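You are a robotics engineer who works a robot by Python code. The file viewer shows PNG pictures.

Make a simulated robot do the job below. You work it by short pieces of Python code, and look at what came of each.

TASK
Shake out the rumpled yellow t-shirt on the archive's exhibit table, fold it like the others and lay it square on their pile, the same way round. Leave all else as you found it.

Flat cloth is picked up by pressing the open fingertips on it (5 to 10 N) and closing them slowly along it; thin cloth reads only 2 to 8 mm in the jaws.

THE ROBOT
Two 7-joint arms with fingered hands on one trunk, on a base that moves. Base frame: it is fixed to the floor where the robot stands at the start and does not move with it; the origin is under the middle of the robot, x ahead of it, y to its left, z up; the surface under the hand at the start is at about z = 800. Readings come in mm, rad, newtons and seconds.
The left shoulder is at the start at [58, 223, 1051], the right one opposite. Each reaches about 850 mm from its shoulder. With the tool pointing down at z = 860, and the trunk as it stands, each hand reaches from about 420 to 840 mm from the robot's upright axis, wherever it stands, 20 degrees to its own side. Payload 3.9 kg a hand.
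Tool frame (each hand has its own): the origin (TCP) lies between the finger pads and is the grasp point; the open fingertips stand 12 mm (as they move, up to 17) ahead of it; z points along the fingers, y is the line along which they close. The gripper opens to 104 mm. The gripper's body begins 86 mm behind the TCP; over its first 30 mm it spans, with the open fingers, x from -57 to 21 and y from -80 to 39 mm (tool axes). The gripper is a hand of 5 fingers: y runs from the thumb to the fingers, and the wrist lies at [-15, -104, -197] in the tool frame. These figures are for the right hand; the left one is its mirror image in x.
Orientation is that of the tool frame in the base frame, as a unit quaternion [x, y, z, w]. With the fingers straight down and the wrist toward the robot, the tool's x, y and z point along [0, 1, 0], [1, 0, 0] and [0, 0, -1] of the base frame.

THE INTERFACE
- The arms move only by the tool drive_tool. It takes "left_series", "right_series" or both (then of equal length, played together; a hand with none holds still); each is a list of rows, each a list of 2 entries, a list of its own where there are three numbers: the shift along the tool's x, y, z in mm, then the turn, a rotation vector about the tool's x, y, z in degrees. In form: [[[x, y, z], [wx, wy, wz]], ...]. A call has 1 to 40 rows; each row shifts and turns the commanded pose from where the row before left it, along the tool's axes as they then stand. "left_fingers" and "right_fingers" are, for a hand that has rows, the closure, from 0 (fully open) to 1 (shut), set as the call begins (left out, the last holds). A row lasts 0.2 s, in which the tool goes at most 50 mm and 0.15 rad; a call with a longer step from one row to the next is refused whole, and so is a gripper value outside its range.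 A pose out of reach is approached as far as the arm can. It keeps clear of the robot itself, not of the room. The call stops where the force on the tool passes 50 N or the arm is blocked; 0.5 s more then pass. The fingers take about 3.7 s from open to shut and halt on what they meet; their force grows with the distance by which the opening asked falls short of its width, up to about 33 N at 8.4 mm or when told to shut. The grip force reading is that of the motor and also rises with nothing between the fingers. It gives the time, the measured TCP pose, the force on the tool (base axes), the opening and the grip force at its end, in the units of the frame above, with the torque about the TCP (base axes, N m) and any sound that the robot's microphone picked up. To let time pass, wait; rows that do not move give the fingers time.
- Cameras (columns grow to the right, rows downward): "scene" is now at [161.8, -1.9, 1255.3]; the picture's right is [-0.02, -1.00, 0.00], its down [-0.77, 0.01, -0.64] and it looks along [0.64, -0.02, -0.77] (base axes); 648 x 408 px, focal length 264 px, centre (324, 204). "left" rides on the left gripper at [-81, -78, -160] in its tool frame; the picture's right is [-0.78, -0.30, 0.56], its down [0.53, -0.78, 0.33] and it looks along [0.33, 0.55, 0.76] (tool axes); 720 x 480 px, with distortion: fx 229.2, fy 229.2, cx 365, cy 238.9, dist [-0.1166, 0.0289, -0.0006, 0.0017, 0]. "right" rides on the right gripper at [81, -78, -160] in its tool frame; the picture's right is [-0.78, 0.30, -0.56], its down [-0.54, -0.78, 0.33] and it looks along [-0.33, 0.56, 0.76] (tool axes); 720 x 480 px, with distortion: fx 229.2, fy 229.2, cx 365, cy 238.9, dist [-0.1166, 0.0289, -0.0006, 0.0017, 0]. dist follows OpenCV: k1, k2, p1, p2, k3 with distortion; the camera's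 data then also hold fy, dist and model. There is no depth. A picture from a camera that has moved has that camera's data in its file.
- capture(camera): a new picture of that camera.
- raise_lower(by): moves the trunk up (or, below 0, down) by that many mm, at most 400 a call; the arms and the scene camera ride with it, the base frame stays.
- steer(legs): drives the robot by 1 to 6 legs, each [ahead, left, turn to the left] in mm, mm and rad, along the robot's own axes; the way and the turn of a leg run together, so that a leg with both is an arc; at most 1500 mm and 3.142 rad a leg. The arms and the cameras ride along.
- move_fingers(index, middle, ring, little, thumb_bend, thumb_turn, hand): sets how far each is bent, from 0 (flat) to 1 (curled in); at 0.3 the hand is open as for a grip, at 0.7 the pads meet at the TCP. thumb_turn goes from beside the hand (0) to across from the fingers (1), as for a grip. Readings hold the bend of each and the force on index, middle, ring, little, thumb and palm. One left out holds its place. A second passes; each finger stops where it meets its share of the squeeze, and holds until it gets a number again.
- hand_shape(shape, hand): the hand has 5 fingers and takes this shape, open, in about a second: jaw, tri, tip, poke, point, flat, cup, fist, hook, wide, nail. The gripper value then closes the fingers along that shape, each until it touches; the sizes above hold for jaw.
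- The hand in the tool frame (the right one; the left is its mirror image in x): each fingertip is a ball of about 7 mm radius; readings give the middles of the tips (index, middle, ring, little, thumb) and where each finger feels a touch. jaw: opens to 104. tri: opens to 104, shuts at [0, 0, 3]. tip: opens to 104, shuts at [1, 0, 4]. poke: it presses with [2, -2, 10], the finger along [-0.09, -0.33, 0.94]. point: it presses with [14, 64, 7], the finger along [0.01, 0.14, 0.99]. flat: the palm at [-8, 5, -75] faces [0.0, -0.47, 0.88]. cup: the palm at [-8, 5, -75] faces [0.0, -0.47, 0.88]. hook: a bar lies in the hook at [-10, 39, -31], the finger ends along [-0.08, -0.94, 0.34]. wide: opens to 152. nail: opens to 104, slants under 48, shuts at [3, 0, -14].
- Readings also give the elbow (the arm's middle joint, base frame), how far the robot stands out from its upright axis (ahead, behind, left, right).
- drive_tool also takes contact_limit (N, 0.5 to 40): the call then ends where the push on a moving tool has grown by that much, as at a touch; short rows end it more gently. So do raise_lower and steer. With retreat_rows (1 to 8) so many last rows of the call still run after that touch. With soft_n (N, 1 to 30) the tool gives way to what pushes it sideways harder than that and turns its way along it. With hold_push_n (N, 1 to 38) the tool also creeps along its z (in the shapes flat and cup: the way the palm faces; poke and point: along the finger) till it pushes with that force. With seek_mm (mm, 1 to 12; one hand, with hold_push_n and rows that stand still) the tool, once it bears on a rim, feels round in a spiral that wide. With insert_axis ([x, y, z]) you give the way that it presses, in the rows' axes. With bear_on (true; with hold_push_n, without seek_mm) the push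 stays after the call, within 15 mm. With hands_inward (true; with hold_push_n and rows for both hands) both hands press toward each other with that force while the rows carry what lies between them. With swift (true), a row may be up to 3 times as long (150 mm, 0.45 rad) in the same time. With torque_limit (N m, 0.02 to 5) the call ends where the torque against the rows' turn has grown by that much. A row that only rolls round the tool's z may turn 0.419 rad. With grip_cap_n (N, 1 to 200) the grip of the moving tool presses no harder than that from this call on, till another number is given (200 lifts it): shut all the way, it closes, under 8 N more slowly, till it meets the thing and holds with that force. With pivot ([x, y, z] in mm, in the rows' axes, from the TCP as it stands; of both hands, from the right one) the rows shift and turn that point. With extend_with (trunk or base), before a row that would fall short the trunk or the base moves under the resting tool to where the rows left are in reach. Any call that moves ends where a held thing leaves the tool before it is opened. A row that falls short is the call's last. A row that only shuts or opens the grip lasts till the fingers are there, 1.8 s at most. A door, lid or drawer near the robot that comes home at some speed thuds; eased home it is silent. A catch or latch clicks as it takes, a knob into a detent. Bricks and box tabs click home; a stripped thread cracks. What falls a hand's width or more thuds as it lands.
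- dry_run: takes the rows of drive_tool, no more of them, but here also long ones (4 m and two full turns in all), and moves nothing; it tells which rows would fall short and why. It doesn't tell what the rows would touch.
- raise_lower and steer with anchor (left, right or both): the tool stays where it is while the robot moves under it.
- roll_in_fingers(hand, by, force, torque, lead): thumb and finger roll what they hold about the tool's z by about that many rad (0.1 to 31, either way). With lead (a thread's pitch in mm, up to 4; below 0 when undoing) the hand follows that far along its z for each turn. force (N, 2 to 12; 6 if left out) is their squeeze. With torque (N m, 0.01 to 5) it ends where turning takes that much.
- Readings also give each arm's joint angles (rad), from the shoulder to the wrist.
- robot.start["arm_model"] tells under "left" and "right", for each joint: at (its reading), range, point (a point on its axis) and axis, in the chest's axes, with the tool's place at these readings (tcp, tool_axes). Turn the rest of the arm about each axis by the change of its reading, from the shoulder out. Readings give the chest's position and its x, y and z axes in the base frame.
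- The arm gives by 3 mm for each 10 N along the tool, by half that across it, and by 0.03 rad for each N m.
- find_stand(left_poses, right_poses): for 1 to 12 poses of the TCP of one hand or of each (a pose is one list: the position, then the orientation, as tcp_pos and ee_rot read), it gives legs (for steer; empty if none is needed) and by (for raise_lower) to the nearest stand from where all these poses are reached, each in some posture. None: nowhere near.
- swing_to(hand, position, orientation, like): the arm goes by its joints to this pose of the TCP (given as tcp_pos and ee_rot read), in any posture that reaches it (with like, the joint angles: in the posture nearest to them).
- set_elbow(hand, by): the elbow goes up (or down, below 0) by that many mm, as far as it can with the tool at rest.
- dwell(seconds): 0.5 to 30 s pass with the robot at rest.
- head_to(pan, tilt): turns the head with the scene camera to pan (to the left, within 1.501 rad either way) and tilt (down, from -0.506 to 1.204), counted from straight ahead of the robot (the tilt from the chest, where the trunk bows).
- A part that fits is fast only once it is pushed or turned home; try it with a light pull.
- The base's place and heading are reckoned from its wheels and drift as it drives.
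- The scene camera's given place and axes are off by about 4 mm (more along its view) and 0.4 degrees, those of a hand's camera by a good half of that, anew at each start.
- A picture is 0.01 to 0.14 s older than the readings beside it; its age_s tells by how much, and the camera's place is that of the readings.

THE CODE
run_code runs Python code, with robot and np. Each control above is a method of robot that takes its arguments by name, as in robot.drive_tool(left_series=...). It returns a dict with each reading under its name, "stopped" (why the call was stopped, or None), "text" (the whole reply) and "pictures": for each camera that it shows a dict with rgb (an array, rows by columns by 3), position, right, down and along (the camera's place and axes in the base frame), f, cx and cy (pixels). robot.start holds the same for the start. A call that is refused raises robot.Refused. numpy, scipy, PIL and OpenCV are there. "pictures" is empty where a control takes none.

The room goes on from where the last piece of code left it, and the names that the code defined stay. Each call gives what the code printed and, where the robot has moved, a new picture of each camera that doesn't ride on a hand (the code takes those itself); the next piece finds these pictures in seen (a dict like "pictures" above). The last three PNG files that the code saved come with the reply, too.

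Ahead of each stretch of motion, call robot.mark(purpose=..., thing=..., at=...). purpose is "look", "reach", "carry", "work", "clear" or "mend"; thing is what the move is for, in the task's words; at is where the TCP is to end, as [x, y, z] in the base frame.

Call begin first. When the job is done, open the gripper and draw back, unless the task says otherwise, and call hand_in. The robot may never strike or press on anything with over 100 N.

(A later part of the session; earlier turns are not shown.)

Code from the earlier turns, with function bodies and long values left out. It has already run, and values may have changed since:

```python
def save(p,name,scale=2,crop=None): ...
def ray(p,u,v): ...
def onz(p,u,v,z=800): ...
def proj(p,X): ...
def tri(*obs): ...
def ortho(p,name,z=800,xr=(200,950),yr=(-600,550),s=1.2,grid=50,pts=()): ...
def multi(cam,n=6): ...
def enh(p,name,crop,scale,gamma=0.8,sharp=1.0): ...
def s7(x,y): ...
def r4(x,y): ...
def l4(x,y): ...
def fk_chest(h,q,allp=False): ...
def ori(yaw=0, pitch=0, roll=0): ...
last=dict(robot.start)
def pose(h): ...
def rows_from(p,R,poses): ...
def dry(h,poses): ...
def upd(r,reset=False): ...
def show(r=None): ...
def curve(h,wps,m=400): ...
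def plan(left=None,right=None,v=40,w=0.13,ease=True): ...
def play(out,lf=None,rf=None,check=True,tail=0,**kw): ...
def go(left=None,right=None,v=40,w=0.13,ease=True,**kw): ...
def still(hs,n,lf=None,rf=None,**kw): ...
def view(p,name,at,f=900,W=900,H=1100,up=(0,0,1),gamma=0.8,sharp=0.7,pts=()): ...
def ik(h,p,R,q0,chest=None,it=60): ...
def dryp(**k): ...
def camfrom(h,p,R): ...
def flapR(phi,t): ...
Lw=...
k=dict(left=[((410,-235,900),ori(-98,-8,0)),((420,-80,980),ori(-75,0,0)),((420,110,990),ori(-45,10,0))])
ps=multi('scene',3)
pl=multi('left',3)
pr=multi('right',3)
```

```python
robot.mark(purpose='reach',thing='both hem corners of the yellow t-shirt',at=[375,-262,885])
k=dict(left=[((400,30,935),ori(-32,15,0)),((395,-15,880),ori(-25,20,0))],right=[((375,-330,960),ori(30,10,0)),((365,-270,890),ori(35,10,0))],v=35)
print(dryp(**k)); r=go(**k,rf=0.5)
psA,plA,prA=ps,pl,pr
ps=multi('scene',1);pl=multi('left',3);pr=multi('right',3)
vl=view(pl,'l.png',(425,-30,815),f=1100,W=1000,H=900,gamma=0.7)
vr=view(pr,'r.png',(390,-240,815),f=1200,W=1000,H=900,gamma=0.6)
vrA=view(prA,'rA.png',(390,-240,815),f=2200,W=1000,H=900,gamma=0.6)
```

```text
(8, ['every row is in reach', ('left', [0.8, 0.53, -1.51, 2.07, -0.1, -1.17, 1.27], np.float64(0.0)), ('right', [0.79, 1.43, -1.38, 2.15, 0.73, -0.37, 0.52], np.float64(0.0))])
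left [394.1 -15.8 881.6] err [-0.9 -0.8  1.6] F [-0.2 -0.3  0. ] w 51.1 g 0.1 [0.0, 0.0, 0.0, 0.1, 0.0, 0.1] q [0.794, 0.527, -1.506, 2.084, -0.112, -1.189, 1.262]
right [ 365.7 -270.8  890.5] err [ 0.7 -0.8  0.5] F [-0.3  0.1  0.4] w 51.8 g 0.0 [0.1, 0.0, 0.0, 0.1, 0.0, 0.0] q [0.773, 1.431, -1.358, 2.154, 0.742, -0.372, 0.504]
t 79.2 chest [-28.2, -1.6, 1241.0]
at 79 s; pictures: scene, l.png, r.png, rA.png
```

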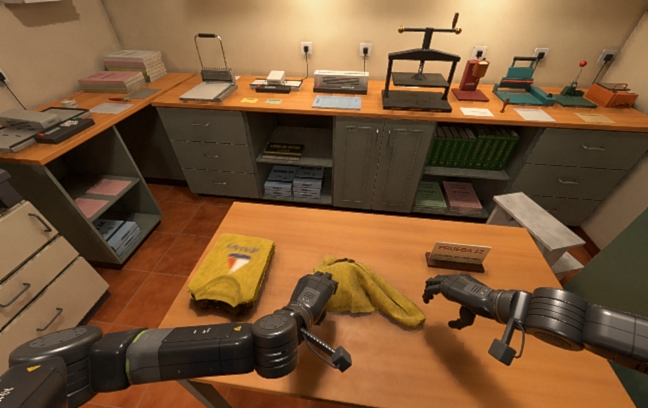

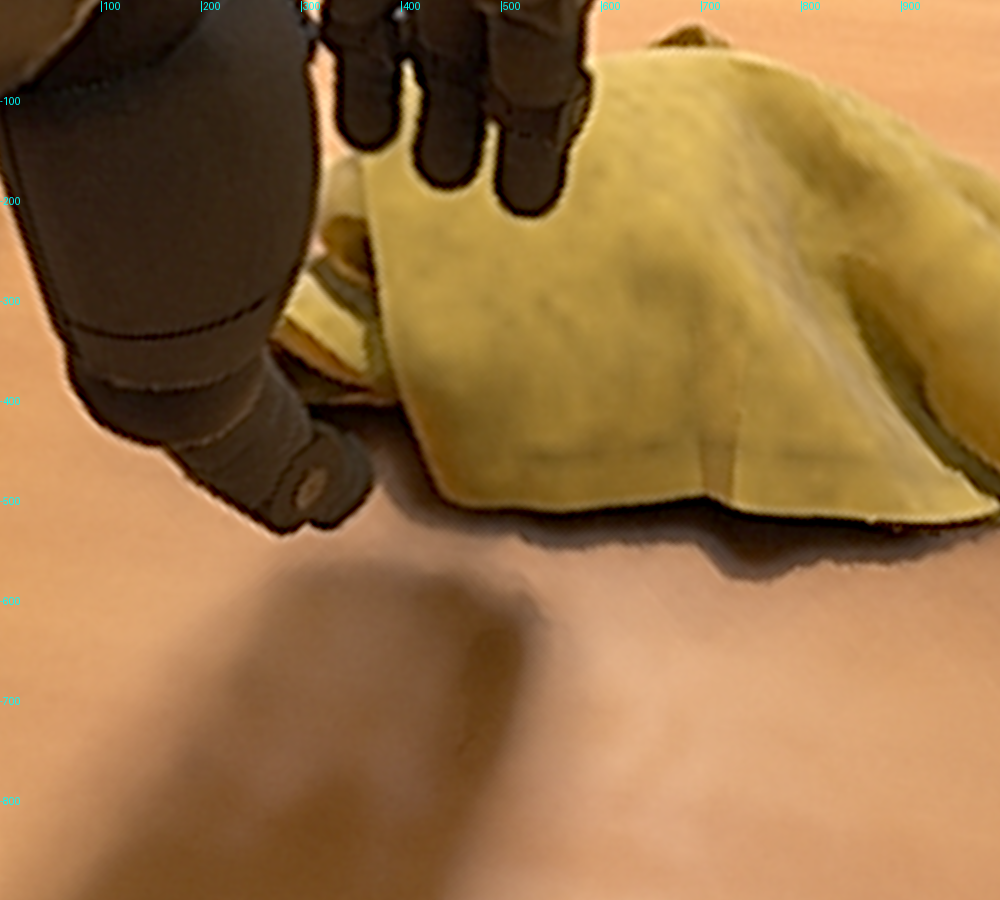

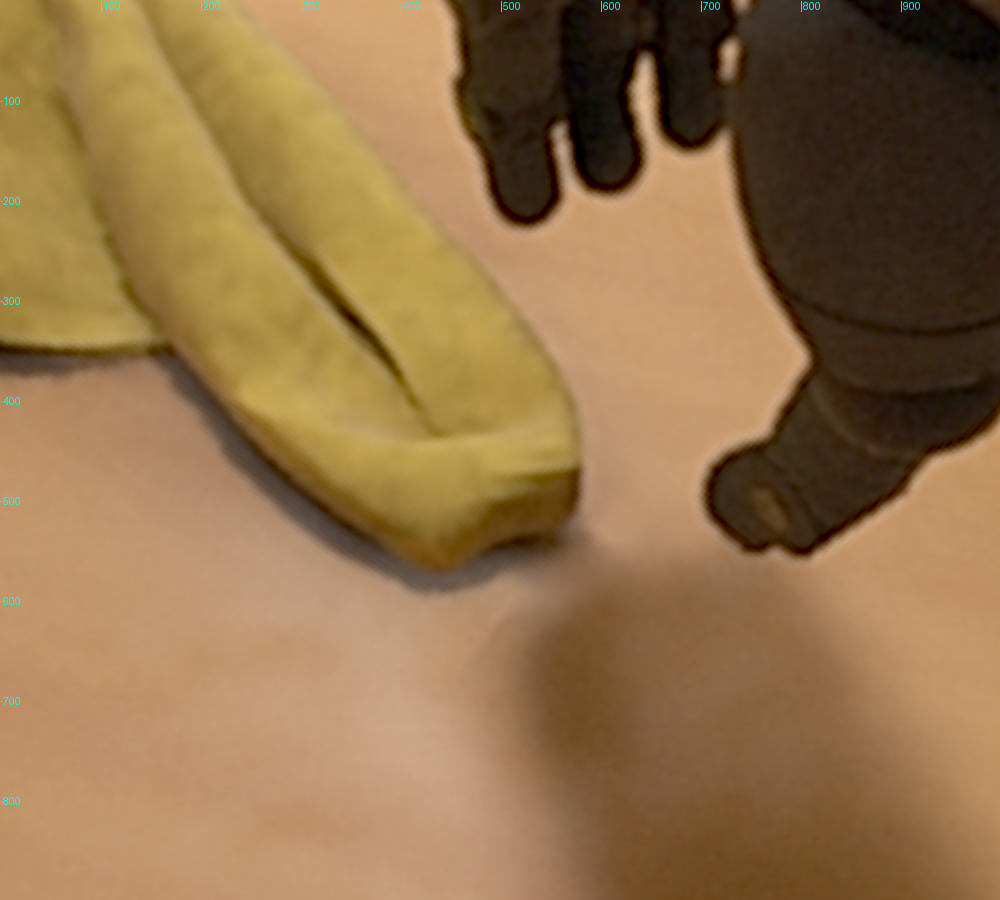

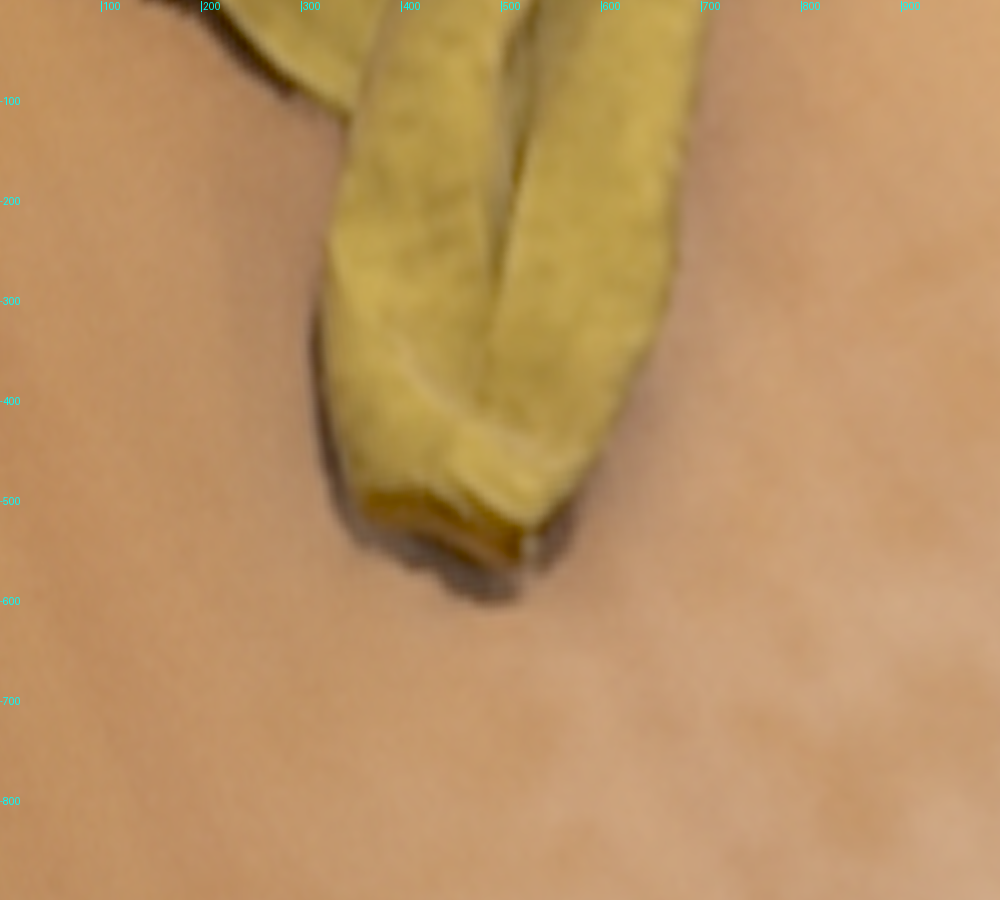

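```python
def oo(p,c,r,s=2.5,xr=700,yr=200,z=810):
    uv=proj(p,np.array([xr-r/s,yr-c/s,z])); return (p,float(uv[0]),float(uv[1]))
print('WL corner',tri((vl,448,500),oo(plA,540,705),oo(psA,540,720),oo(prA,548,720)))
print('WL hem notch',tri((vl,735,510),oo(plA,725,730),oo(psA,705,740),oo(prA,690,740)))
print('WL seam top',tri(oo(plA,545,370),oo(psA,462,400),oo(prA,295,395)))
print('WR a',tri((vr,575,468),(vrA,535,525)))
print('WR b',tri((vr,435,568),(vrA,362,520)))
print('WR c',tri((vr,560,535),(vrA,510,568)))
print('WR crease end',tri((vr,425,420),(vrA,485,385)))
```

```text
WL corner (array([415.1, -16.7, 807.7]), [1.3, 3.6, 1.8, 2.1])
WL hem notch (array([402.2, -82.4, 819.1]), [1.6, 2.5, 2.8, 1.6])
WL seam top (array([502. ,  10.5, 867.3]), [3.6, 3.8, 1.5])
WR a (array([ 385.8, -257.7,  817. ]), [0.6, 0.6])
WR b (array([ 363.2, -230.6,  803. ]), [1.4, 1.4])
WR c (array([ 381.6, -255.2,  796.7]), [0.4, 0.4])
WR crease end (array([ 399.3, -221.5,  808.4]), [1.4, 1.4])
at 79 s; pictures: none, as the robot has not moved
```

```python
RL=ori(-15,30,0); RR=ori(38,10,0)
k=dict(left=[((412,-25,838),RL)],right=[((386,-250,835),RR)],v=20)
r=go(**k,lf=0.62,rf=0.63)
r=go(left=[((412,-25,808),RL)],v=4,ease=False,contact_limit=3)
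r=go(right=[((386,-250,800),RR)],v=4,ease=False,contact_limit=4)
def tipsw(h):
    p,R=pose(h); return p+np.array(last[h+'_fingertips'])@R.T
print(tipsw('left'));print(tipsw('right'))
pl=multi('left',2);pr=multi('right',2)
vl=view(pl,'l.png',(425,-30,815),f=1000,W=900,H=800,gamma=0.6)
vr=view(pr,'r.png',(390,-240,815),f=1000,W=900,H=800,gamma=0.6)
```

```text
left [411.5 -25.5 838.8] err [-0.5 -0.5  0.8] F [-0.1  0.1 -0.1] w 38.9 g 0.0 [0.0, 0.1, 0.1, 0.0, 0.1, 0.0] q [0.634, 0.417, -1.532, 1.883, -0.525, -1.222, 1.489]
right [ 387.  -250.3  834.9] err [ 1.  -0.3 -0.1] F [0.1 0.  0.7] w 37.9 g 0.0 [0.0, 0.0, 0.0, 0.0, 0.1, 0.0] q [0.763, 1.262, -1.429, 1.983, 0.648, -0.311, 0.504]
t 80.4 chest [-28.0, -1.7, 1241.1]
STOPPED stopped in row 6 (left hand): the force on the tool changed by as much as was asked; the commanded pose now lies on the row's line, as far along as the tool got
left [411.2 -25.6 825.6] err [0. 0. 0.] F [-0.1  0.   0. ] w 39.3 g 0.0 [0.1, 0.1, 0.0, 0.0, 0.0, 0.0] q [0.613, 0.412, -1.534, 1.845, -0.552, -1.194, 1.508]
right [ 386.8 -250.5  834.9] err [0. 0. 0.] F [-0.2  0.1  0.3] w 37.9 g 0.1 [0.0, 0.1, 0.0, 0.0, 0.0, 0.1] q [0.759, 1.262, -1.428, 1.983, 0.648, -0.311, 0.504]
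t 82.2 chest [-28.0, -1.8, 1241.0]
STOPPED stopped in row 7 (right hand): the force on the tool changed by as much as was asked; the commanded pose now lies on the row's line, as far along as the tool got
left [411.1 -25.7 825.8] err [0. 0. 0.] F [-0.3 -0.2  0.2] w 39.3 g 0.0 [0.0, 0.1, 0.0, 0.0, 0.1, 0.1] q [0.613, 0.41, -1.534, 1.845, -0.552, -1.194, 1.508]
right [ 386.1 -249.2  817.3] err [0. 0. 0.] F [-0.1 -0.4  2.3] w 37.4 g 0.1 [0.0, 0.0, 0.1, 0.0, 2.0, 0.0] q [0.709, 1.23, -1.407, 1.943, 0.595, -0.291, 0.529]
t 84.0 chest [-28.1, -1.7, 1241.0]
[[434.  -37.8 836.5]
 [438.2 -21.4 835.8]
 [441.2  -4.3 840.2]
 [441.    8.9 852.7]
 [389.6 -19.9 809.4]]
[[ 403.  -228.3  818.2]
 [ 413.9 -241.4  818.4]
 [ 423.8 -254.5  822.2]
 [ 433.3 -267.1  835.4]
 [ 365.5 -264.9  809. ]]
at 84 s; pictures: scene, l.png, r.png
```

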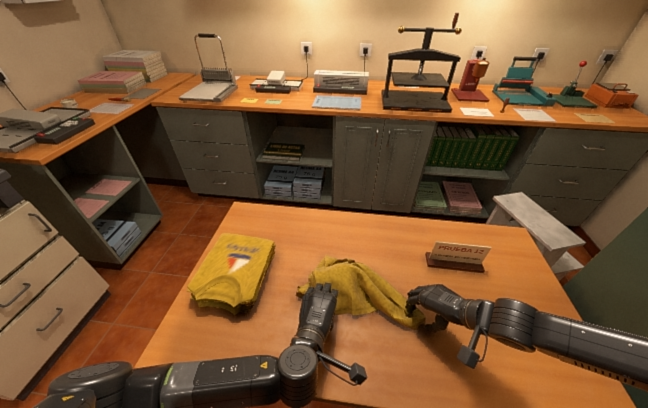

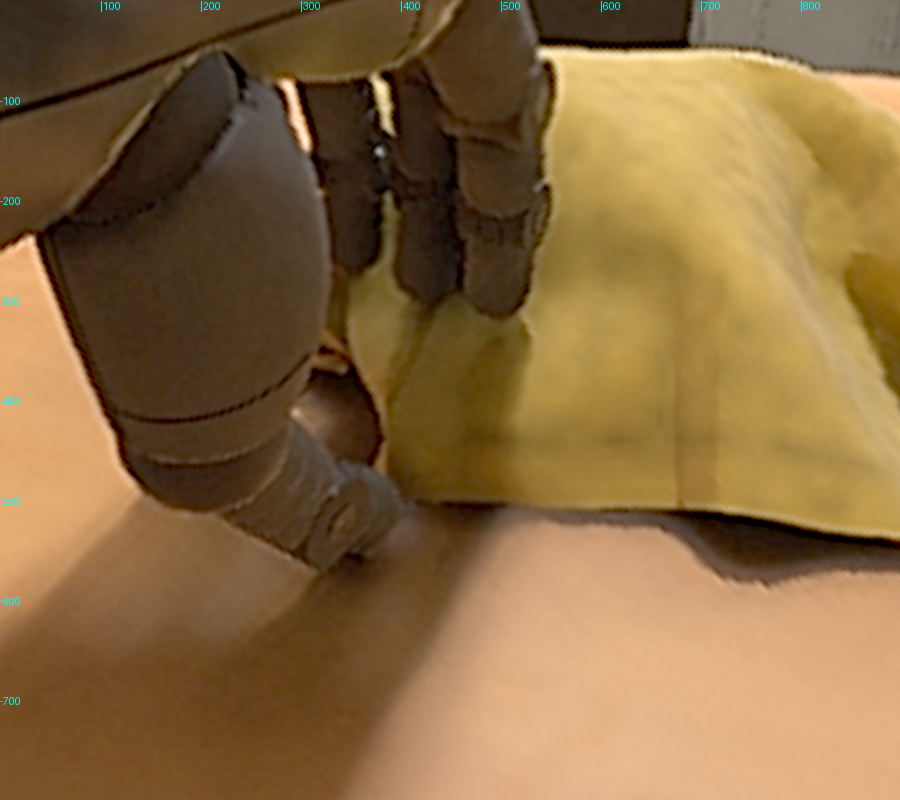

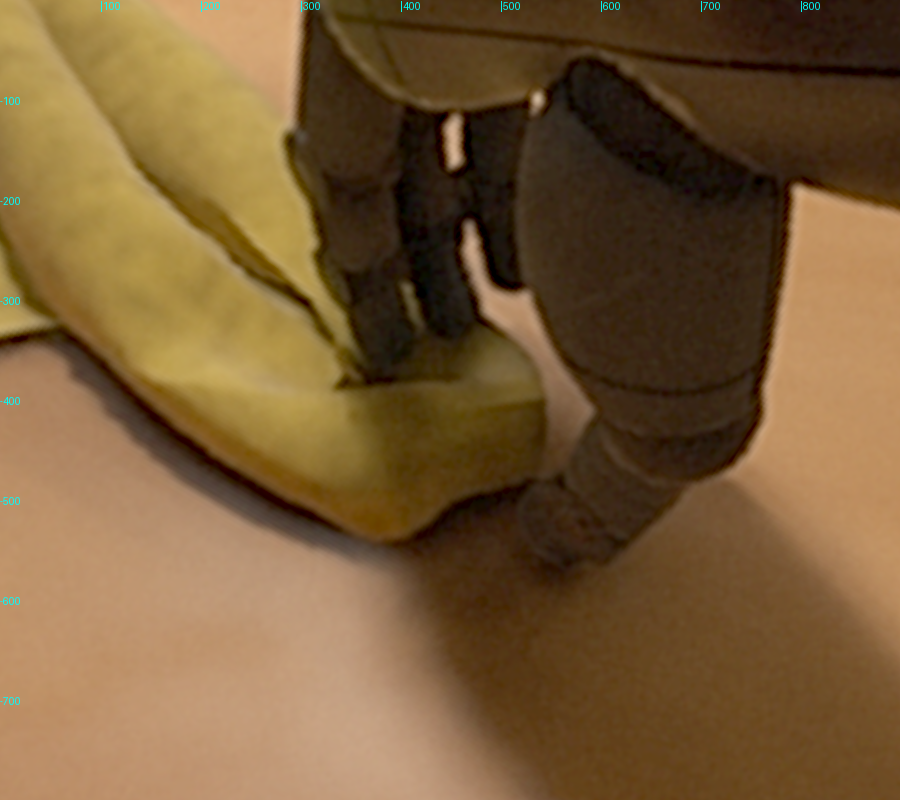

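```python
r=go(left=[((427,-30,824.5),RL)],right=[((388,-248,817),RR)],v=7,ease=False)
pl=multi('left',1); vl=view(pl,'l0.png',(425,-30,815),f=1000,W=900,H=800,gamma=0.6)
r=still(['left','right'],8,lf=1.0,rf=1.0)
pl=multi('left',2);pr=multi('right',2)
vl=view(pl,'l.png',(425,-30,815),f=1000,W=900,H=800,gamma=0.6)
vr=view(pr,'r.png',(390,-240,815),f=1000,W=900,H=800,gamma=0.6)
```

```text
left [426.8 -29.9 825.5] err [-0.2  0.1  1. ] F [-0.7  0.1  1.3] w 39.3 g 0.1 [0.0, 0.0, 0.0, 0.0, 1.1, 0.0] q [0.632, 0.391, -1.515, 1.799, -0.527, -1.162, 1.501]
right [ 388.  -249.1  817.5] err [ 0.  -1.1  0.5] F [-0.7 -0.2  1.9] w 38.1 g 0.1 [0.0, 0.0, 0.0, 0.0, 1.7, 0.0] q [0.716, 1.227, -1.412, 1.936, 0.602, -0.29, 0.522]
t 85.4 chest [-28.5, -1.6, 1241.1]
left [426.9 -30.2 824.8] err [-0.1 -0.2  0.3] F [-0.2  0.2 -0.1] w 0.0 g 33.3 [0.0, 0.0, 0.1, 0.0, 0.0, 0.1] q [0.63, 0.391, -1.515, 1.798, -0.531, -1.161, 1.504]
right [ 388.2 -249.1  816.8] err [ 0.2 -1.1 -0.2] F [0.  0.  1.3] w 0.0 g 32.9 [0.0, 0.0, 0.1, 0.0, 0.0, 0.0] q [0.712, 1.225, -1.41, 1.936, 0.599, -0.29, 0.524]
t 89.0 chest [-28.1, -1.7, 1241.1]
at 89 s; pictures: scene, l0.png, l.png, r.png
```

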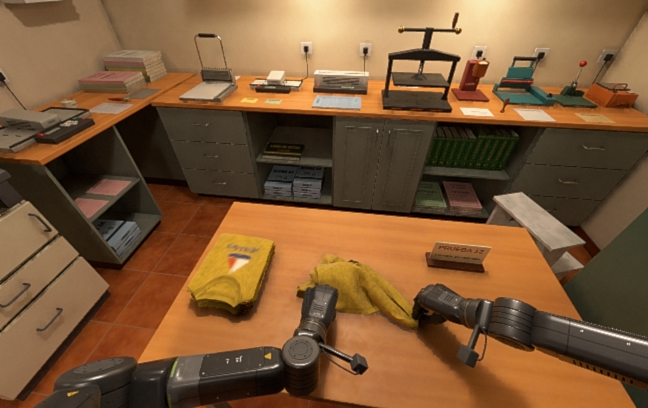

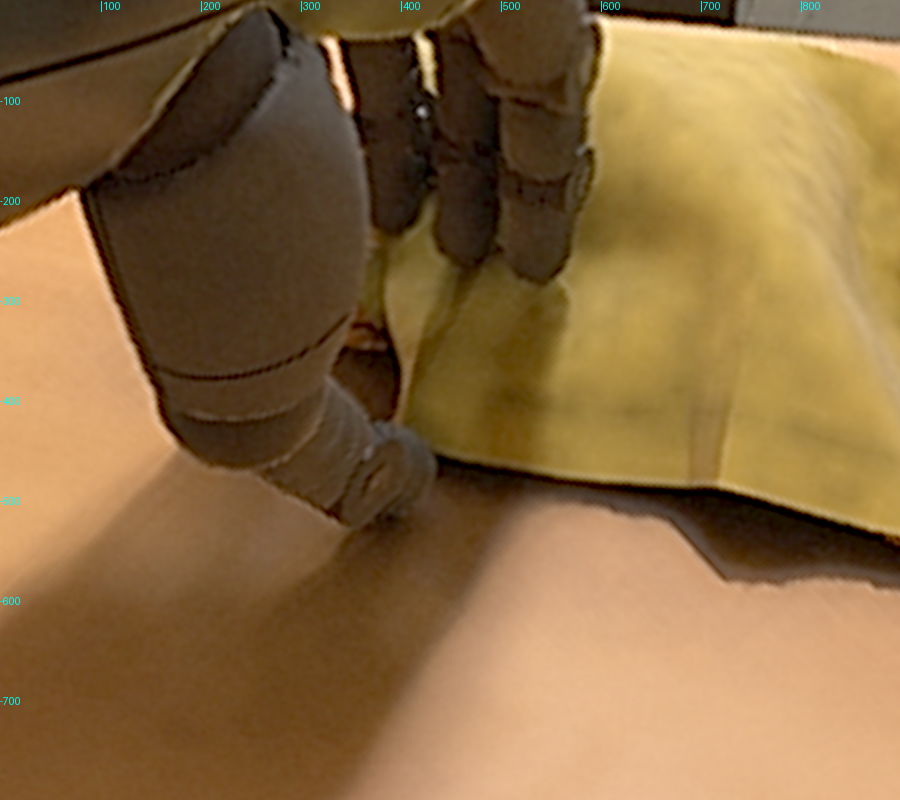

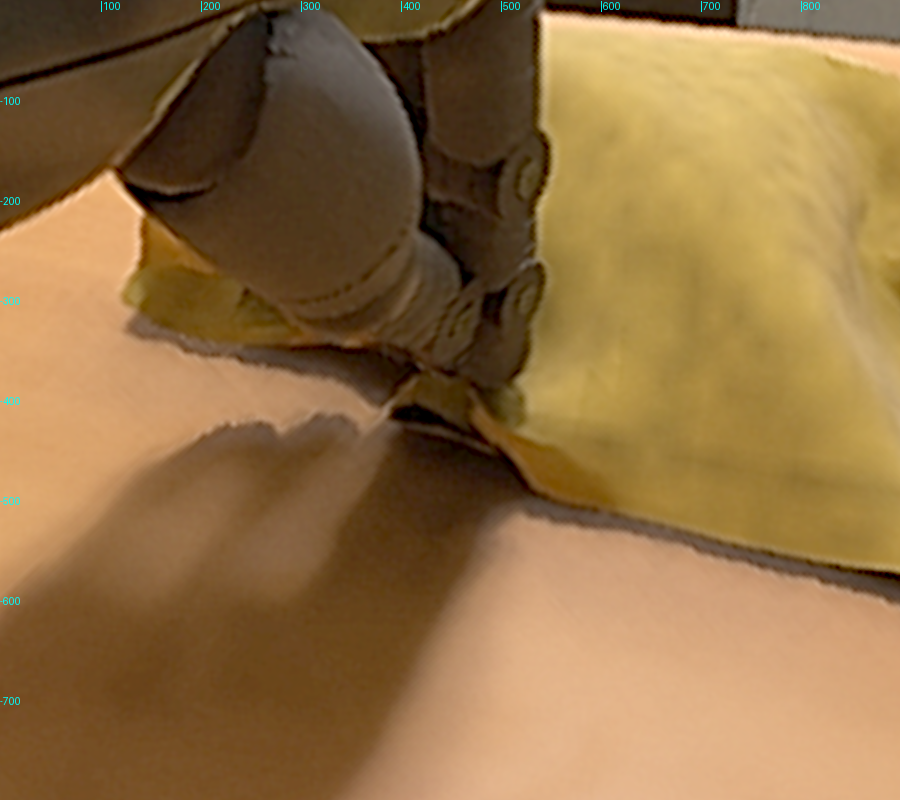

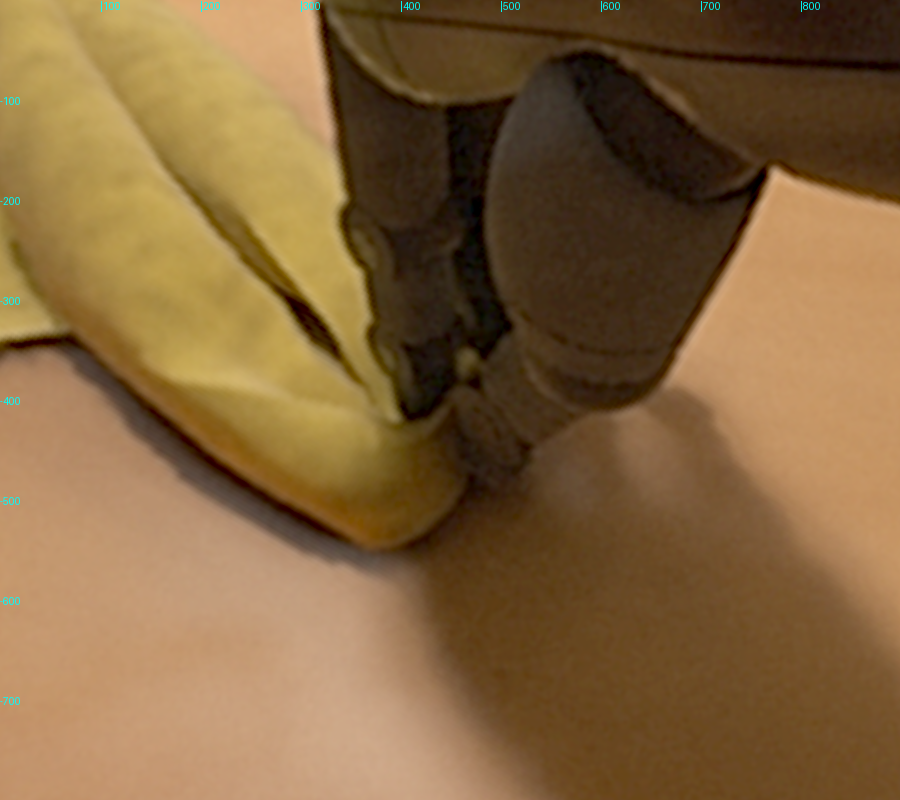

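```python
robot.mark(purpose='carry',thing='yellow t-shirt, lifted by both hem corners',at=[440,-25,920])
r=go(left=[((440,-22,920),ori(-15,30,0))],right=[((410,-245,915),ori(28,20,0))],v=22)
pl=multi('left',1);pr=multi('right',1)
vl=view(pl,'l.png',(445,-50,890),f=700,W=900,H=800,gamma=0.6)
vr=view(pr,'r.png',(415,-220,890),f=700,W=900,H=800,gamma=0.6)
```

```text
left [439.5 -21.9 920.2] err [-0.5  0.1  0.2] F [ 0.   0.4 -0.2] w 0.0 g 2.8 [0.0, 0.0, 0.0, 0.0, 0.1, 0.1] q [0.764, 0.435, -1.431, 2.028, -0.307, -1.306, 1.335]
right [ 410.5 -245.8  914.6] err [ 0.5 -0.8 -0.4] F [-0.2  0.3  0.1] w 0.0 g 33.2 [0.0, 0.1, 0.0, 0.1, 0.0, 0.0] q [0.531, 1.332, -1.068, 2.159, 0.284, -0.417, 0.949]
t 90.9 chest [-28.0, -1.7, 1240.8]
at 91 s; pictures: scene, l.png, r.png
```

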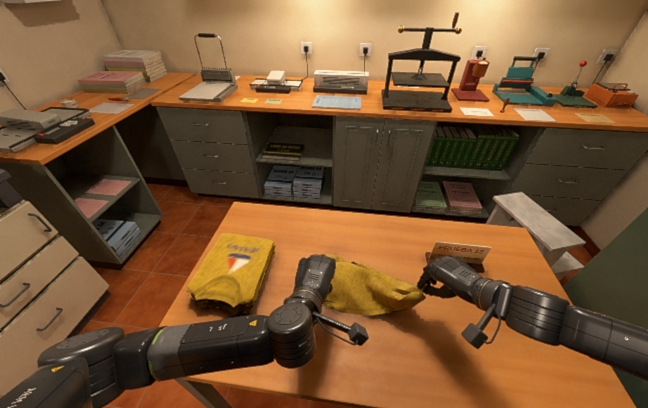

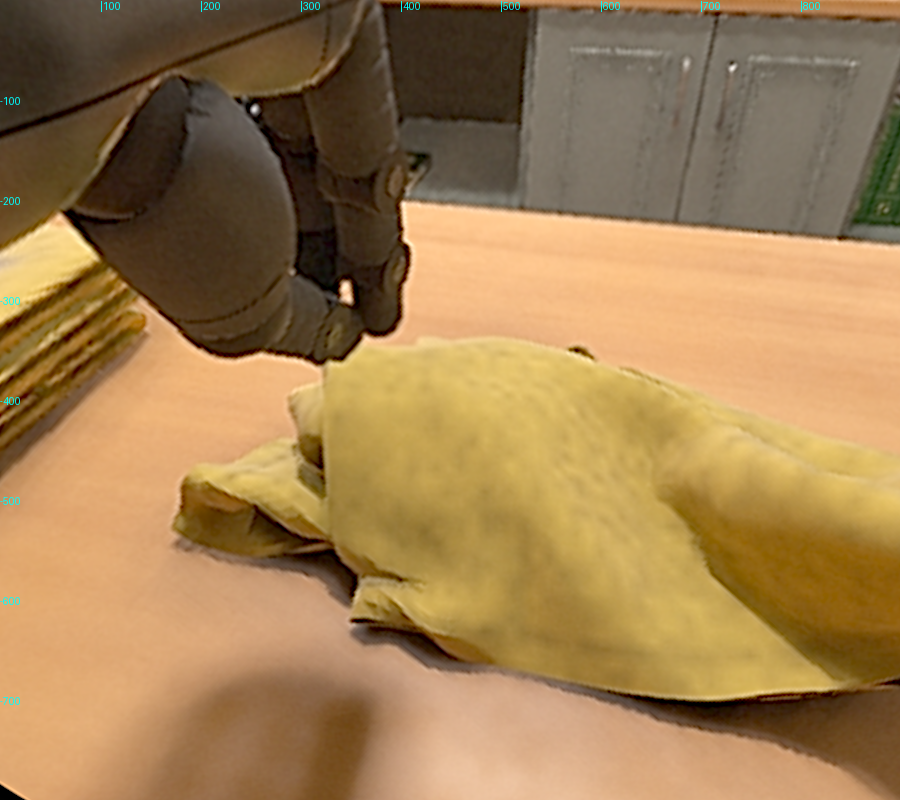

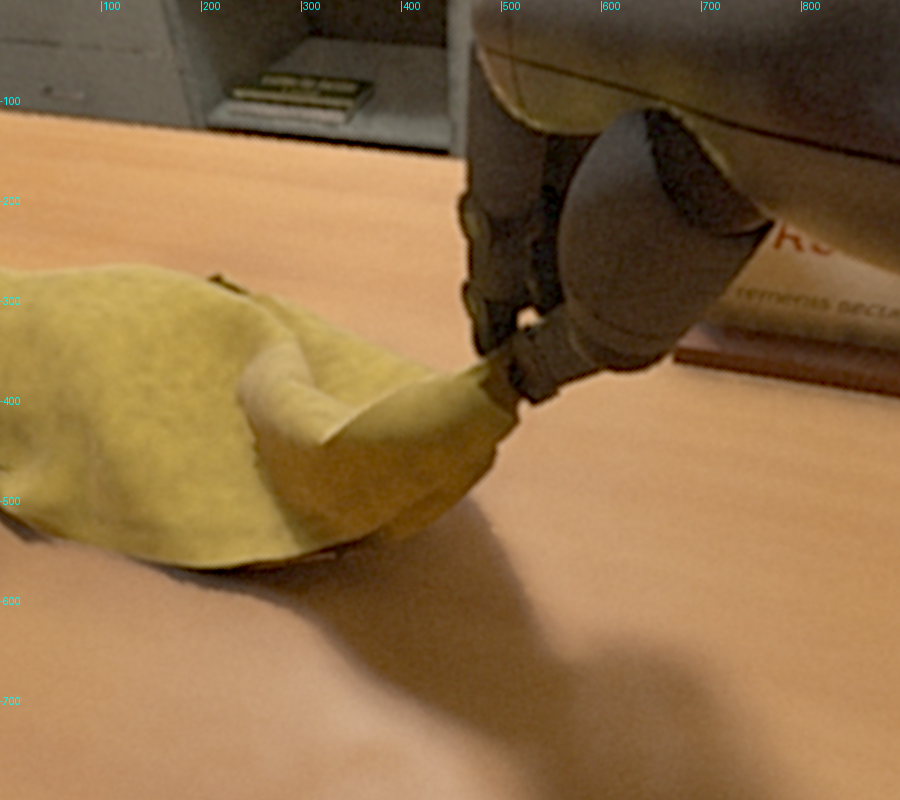

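```python
robot.mark(purpose='mend',thing='second hem corner of the yellow t-shirt, taken as it hangs',at=[470,110,1150])
k=dict(left=[((430,90,1000),ori(-12,20,-20)),((470,120,1150),ori(0,10,-70))],right=[((460,-160,1120),ori(20,20,5)),((490,-110,1395),ori(10,20,15))],v=38)
print(dryp(**k)); r=go(**k,lf=0.45,tail=5)
ps=multi('scene',1);pl=multi('left',1);pr=multi('right',1)
vs=view(ps,'s.png',(490,-80,1130),f=1000,W=800,H=1200,gamma=0.65)
vl=view(pl,'l.png',(490,-80,1130),f=700,W=900,H=1100,gamma=0.75)
vr=view(pr,'r.png',(490,-80,1250),f=600,W=900,H=900,gamma=0.65)
```

```text
(14, ['every row is in reach', ('left', [0.88, 1.15, -0.92, 2.16, 0.91, -0.42, 1.76], np.float64(0.0)), ('right', [1.79, 0.58, -0.82, 1.72, 1.16, -1.65, 0.97], np.float64(0.0))])
left [ 470.2  120.1 1150. ] err [0.2 0.1 0. ] F [ 0.1 -0.1 -0.1] w 56.7 g 0.1 [0.1, 0.0, 0.0, 0.1, 0.0, 0.0] q [0.866, 1.145, -0.897, 2.173, 0.887, -0.443, 1.782]
right [ 490.9 -110.8 1393.9] err [ 0.9 -0.8 -1.1] F [-0.1 -0.1 -0.4] w 0.0 g 32.9 [0.0, 0.1, 0.1, 0.0, 0.0, 0.1] q [1.785, 0.583, -0.815, 1.733, 1.161, -1.662, 0.967]
t 95.6 chest [-27.0, 0.6, 1241.3]
at 97 s; pictures: scene, s.png, l.png, r.png
```

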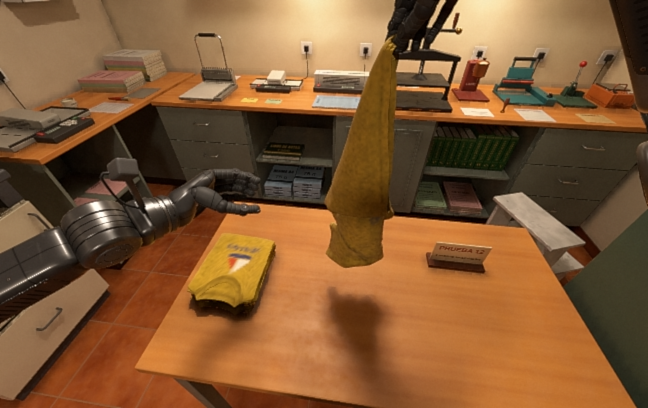

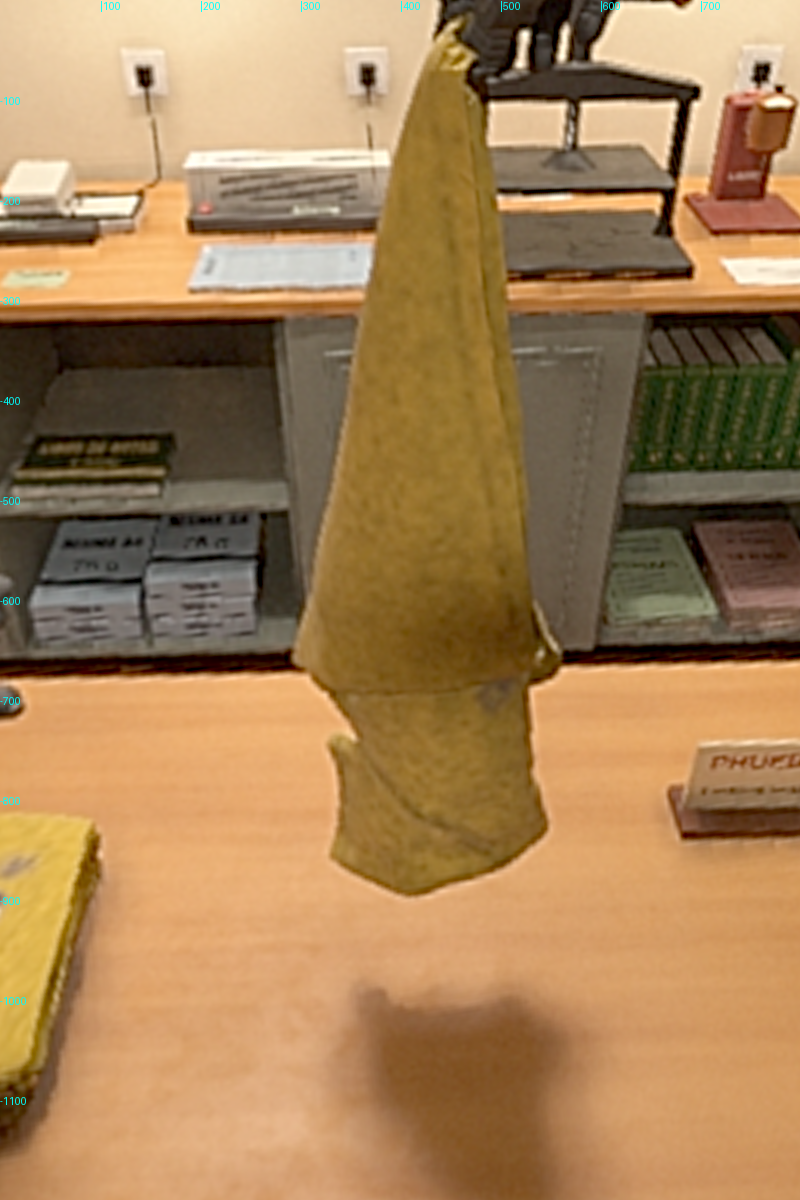

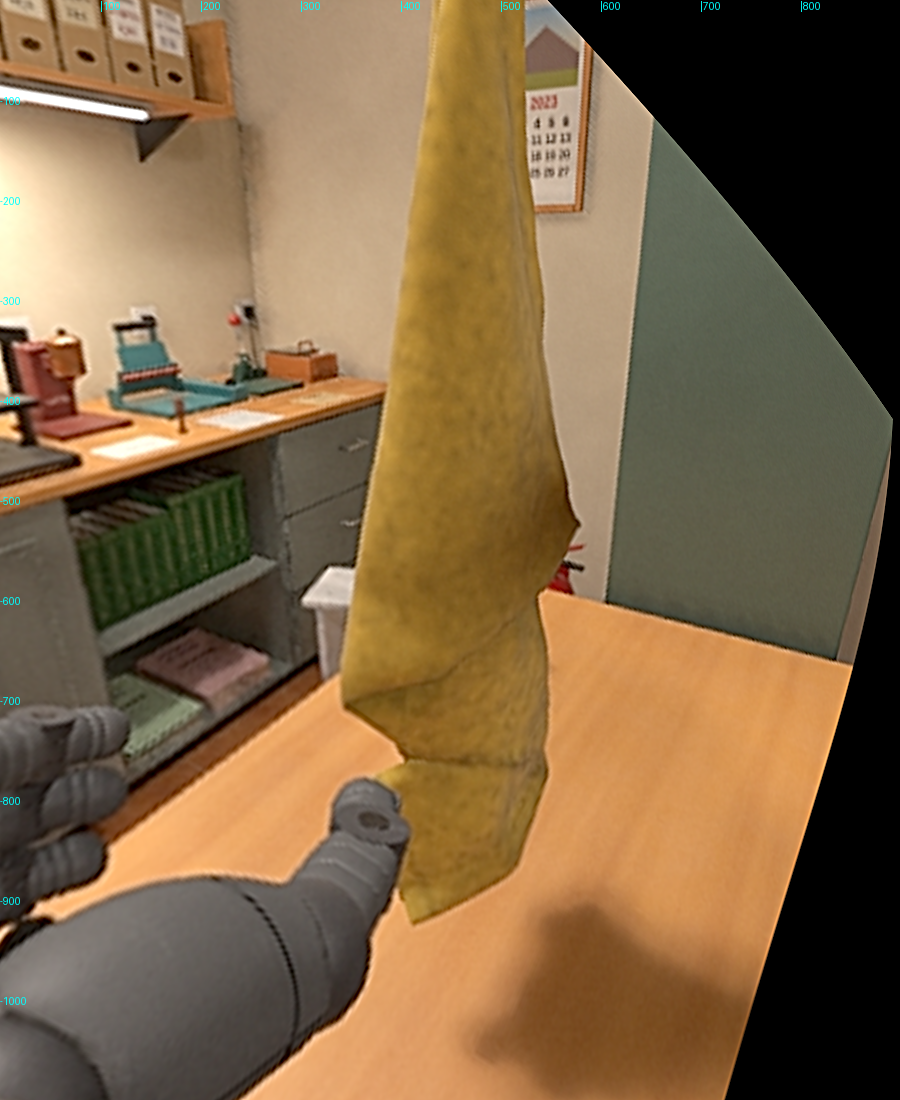

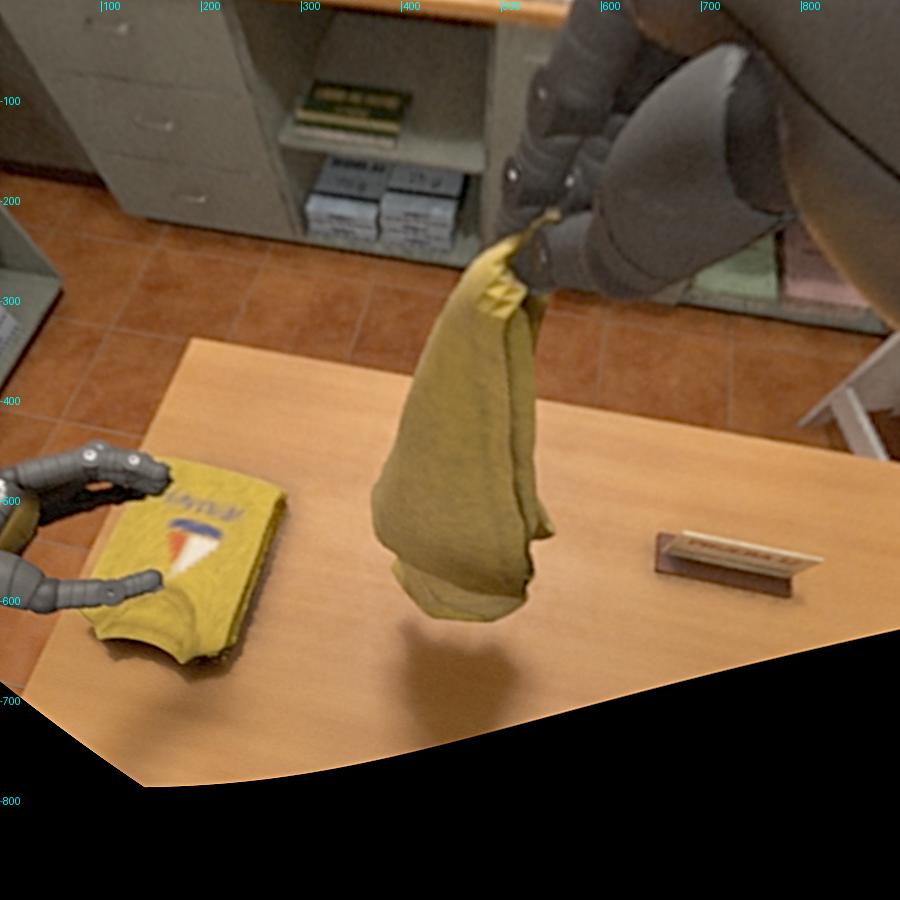

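```python
ps=multi('scene',3);pl=multi('left',3);pr=multi('right',3)
vs=view(ps,'s.png',(460,-130,1130),f=2600,W=700,H=700,gamma=0.6)
vl=view(pl,'l.png',(460,-130,1130),f=2000,W=700,H=700,gamma=0.7)
vr=view(pr,'r.png',(460,-130,1130),f=2000,W=700,H=700,gamma=0.6)
for P in [(490,-110,1390),(520,-60,1385),(470,-150,1385)]:
  for o in [(-50,10,15),(-70,10,15),(-70,0,0),(-90,0,0),(-90,0,30),(-70,20,30)]:
    n,res=dryp(right=[(P,ori(*o))]); print(P,o,res[0][:110],res[-1])
```

```text
(490, -110, 1390) (-50, 10, 15) every row is in reach ('right', [2.29, 0.32, -1.53, 1.44, 1.32, -2.01, 1.87], np.float64(0.0))
(490, -110, 1390) (-70, 10, 15) every row is in reach ('right', [2.46, 0.13, -1.89, 1.23, 1.6, -2.01, 2.09], np.float64(0.0))
(490, -110, 1390) (-70, 0, 0) every row is in reach ('right', [2.49, -0.01, -2.14, 0.87, 1.92, -2.01, 1.72], np.float64(0.0))
(490, -110, 1390) (-90, 0, 0) right hand would fall short: row 14 (row 14: joint 3, 6 at its end (1 is at the shoulder); short by 1.0 mm and ('right', [2.44, -0.24, -2.57, 0.52, 2.27, -2.01, 1.77], np.float64(0.171))
(490, -110, 1390) (-90, 0, 30) every row is in reach ('right', [2.47, 0.16, -1.88, 1.28, 1.65, -2.01, 2.55], np.float64(0.0))
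(490, -110, 1390) (-70, 20, 30) every row is in reach ('right', [2.48, 0.16, -1.89, 1.46, 1.43, -2.01, 2.41], np.float64(0.0))
(520, -60, 1385) (-50, 10, 15) every row is in reach ('right', [2.21, 0.15, -1.48, 1.23, 1.21, -2.01, 1.83], np.float64(0.0))
(520, -60, 1385) (-70, 10, 15) every row is in reach ('right', [2.37, -0.05, -1.87, 0.95, 1.53, -2.01, 2.01], np.float64(0.0))
(520, -60, 1385) (-70, 0, 0) every row is in reach ('right', [2.35, -0.3, -2.37, 0.37, 2.04, -2.01, 1.51], np.float64(0.031))
(520, -60, 1385) (-90, 0, 0) right hand would fall short: row 12, 13, 14 (row 12: joint 6 at its end (1 is at the shoulder); short by 2.0 m ('right', [2.35, -0.33, -2.52, 0.33, 2.2, -2.0, 1.78], np.float64(0.322))
(520, -60, 1385) (-90, 0, 30) every row is in reach ('right', [2.39, -0.02, -1.87, 1.02, 1.6, -2.01, 2.49], np.float64(0.0))
(520, -60, 1385) (-70, 20, 30) every row is in reach ('right', [2.39, -0.01, -1.86, 1.22, 1.37, -2.01, 2.35], np.float64(0.0))
(470, -150, 1385) (-50, 10, 15) every row is in reach ('right', [2.32, 0.46, -1.55, 1.59, 1.37, -2.01, 1.89], np.float64(0.0))
(470, -150, 1385) (-70, 10, 15) every row is in reach ('right', [2.51, 0.27, -1.89, 1.41, 1.61, -2.01, 2.13], np.float64(0.0))
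(470, -150, 1385) (-70, 0, 0) every row is in reach ('right', [2.53, 0.16, -2.08, 1.1, 1.88, -2.01, 1.8], np.float64(0.0))
(470, -150, 1385) (-90, 0, 0) every row is in reach ('right', [2.6, -0.09, -2.57, 0.88, 2.29, -2.01, 1.88], np.float64(0.002))
(470, -150, 1385) (-90, 0, 30) every row is in reach ('right', [2.51, 0.3, -1.88, 1.46, 1.66, -2.01, 2.59], np.float64(0.0))
(470, -150, 1385) (-70, 20, 30) every row is in reach ('right', [2.52, 0.29, -1.9, 1.63, 1.45, -2.01, 2.45], np.float64(0.0))
at 107 s; pictures: scene, s.png, l.png, r.png
```

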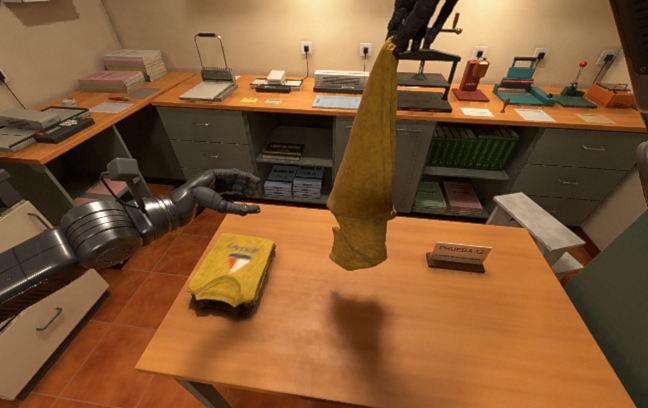

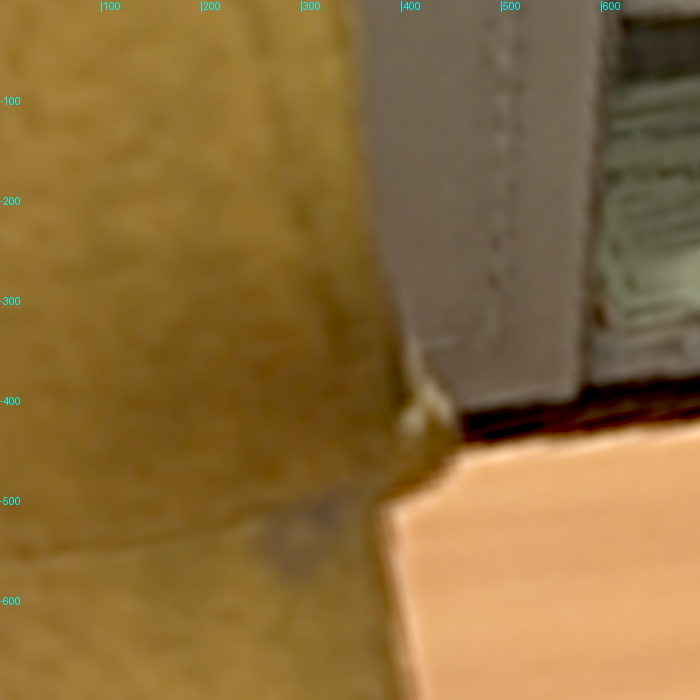

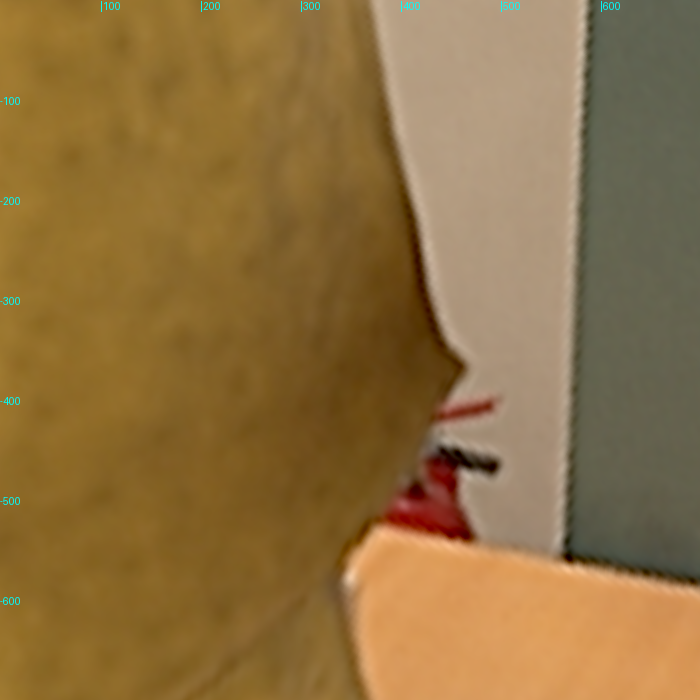

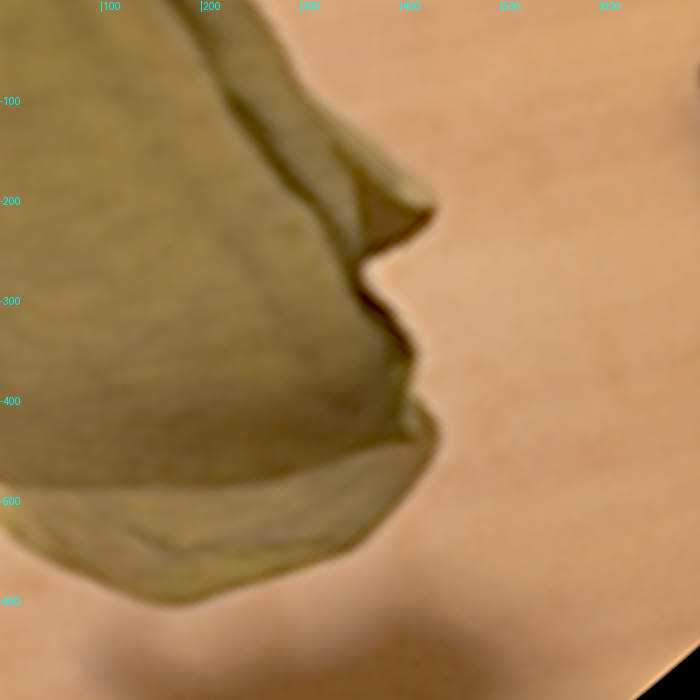

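```python
print(tri((vs,450,430),(vl,465,367),(vr,410,440)))
for P,o in [((540,-50,1385),(-75,15,25)),((560,-30,1385),(-75,15,30)),((540,-50,1385),(-85,10,30)),((570,-60,1385),(-70,15,25))]:
  for yl in (35,50):
    RL=ori(yl,0,-85); G=np.array(P)+[-40,40,-265]
    n,res=dryp(right=[(P,ori(*o))],left=[(G-70*RL[:,2],RL)]); print(P,o,yl,res)
```

```text
(array([ 437.7, -138.6, 1125. ]), [4.2, 0.8, 4.0])
(540, -50, 1385) (-75, 15, 25) 35 ['every row is in reach', ('left', [0.36, 0.51, -0.69, 2.34, -0.23, -0.98, 2.3], np.float64(0.0)), ('right', [2.34, -0.12, -1.89, 0.92, 1.41, -2.01, 2.19], np.float64(0.0))]
(540, -50, 1385) (-75, 15, 25) 50 ['every row is in reach', ('left', [0.36, 0.3, -0.86, 2.34, -0.64, -1.31, 2.34], np.float64(0.0)), ('right', [2.34, -0.12, -1.89, 0.92, 1.41, -2.01, 2.19], np.float64(0.0))]
(560, -30, 1385) (-75, 15, 30) 35 ['every row is in reach', ('left', [0.38, 0.56, -0.63, 2.29, -0.15, -0.91, 2.29], np.float64(0.0)), ('right', [2.26, -0.17, -1.78, 0.83, 1.23, -2.01, 2.21], np.float64(0.0))]
(560, -30, 1385) (-75, 15, 30) 50 ['every row is in reach', ('left', [0.37, 0.36, -0.79, 2.32, -0.56, -1.25, 2.35], np.float64(0.0)), ('right', [2.26, -0.17, -1.78, 0.83, 1.23, -2.01, 2.21], np.float64(0.0))]
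(540, -50, 1385) (-85, 10, 30) 35 ['every row is in reach', ('left', [0.36, 0.51, -0.69, 2.34, -0.23, -0.98, 2.29], np.float64(0.0)), ('right', [2.36, -0.16, -1.96, 0.86, 1.52, -2.01, 2.34], np.float64(0.0))]
(540, -50, 1385) (-85, 10, 30) 50 ['every row is in reach', ('left', [0.36, 0.3, -0.86, 2.34, -0.64, -1.31, 2.34], np.float64(0.0)), ('right', [2.36, -0.16, -1.96, 0.86, 1.52, -2.01, 2.34], np.float64(0.0))]
(570, -60, 1385) (-70, 15, 25) 35 ['every row is in reach', ('left', [0.43, 0.46, -0.69, 2.23, -0.21, -0.95, 2.28], np.float64(0.0)), ('right', [2.21, -0.07, -1.67, 0.89, 1.13, -2.01, 2.05], np.float64(0.0))]
(570, -60, 1385) (-70, 15, 25) 50 ['every row is in reach', ('left', [0.42, 0.27, -0.84, 2.24, -0.6, -1.27, 2.36], np.float64(0.0)), ('right', [2.21, -0.07, -1.67, 0.89, 1.13, -2.01, 2.05], np.float64(0.0))]
at 107 s; pictures: scene
```

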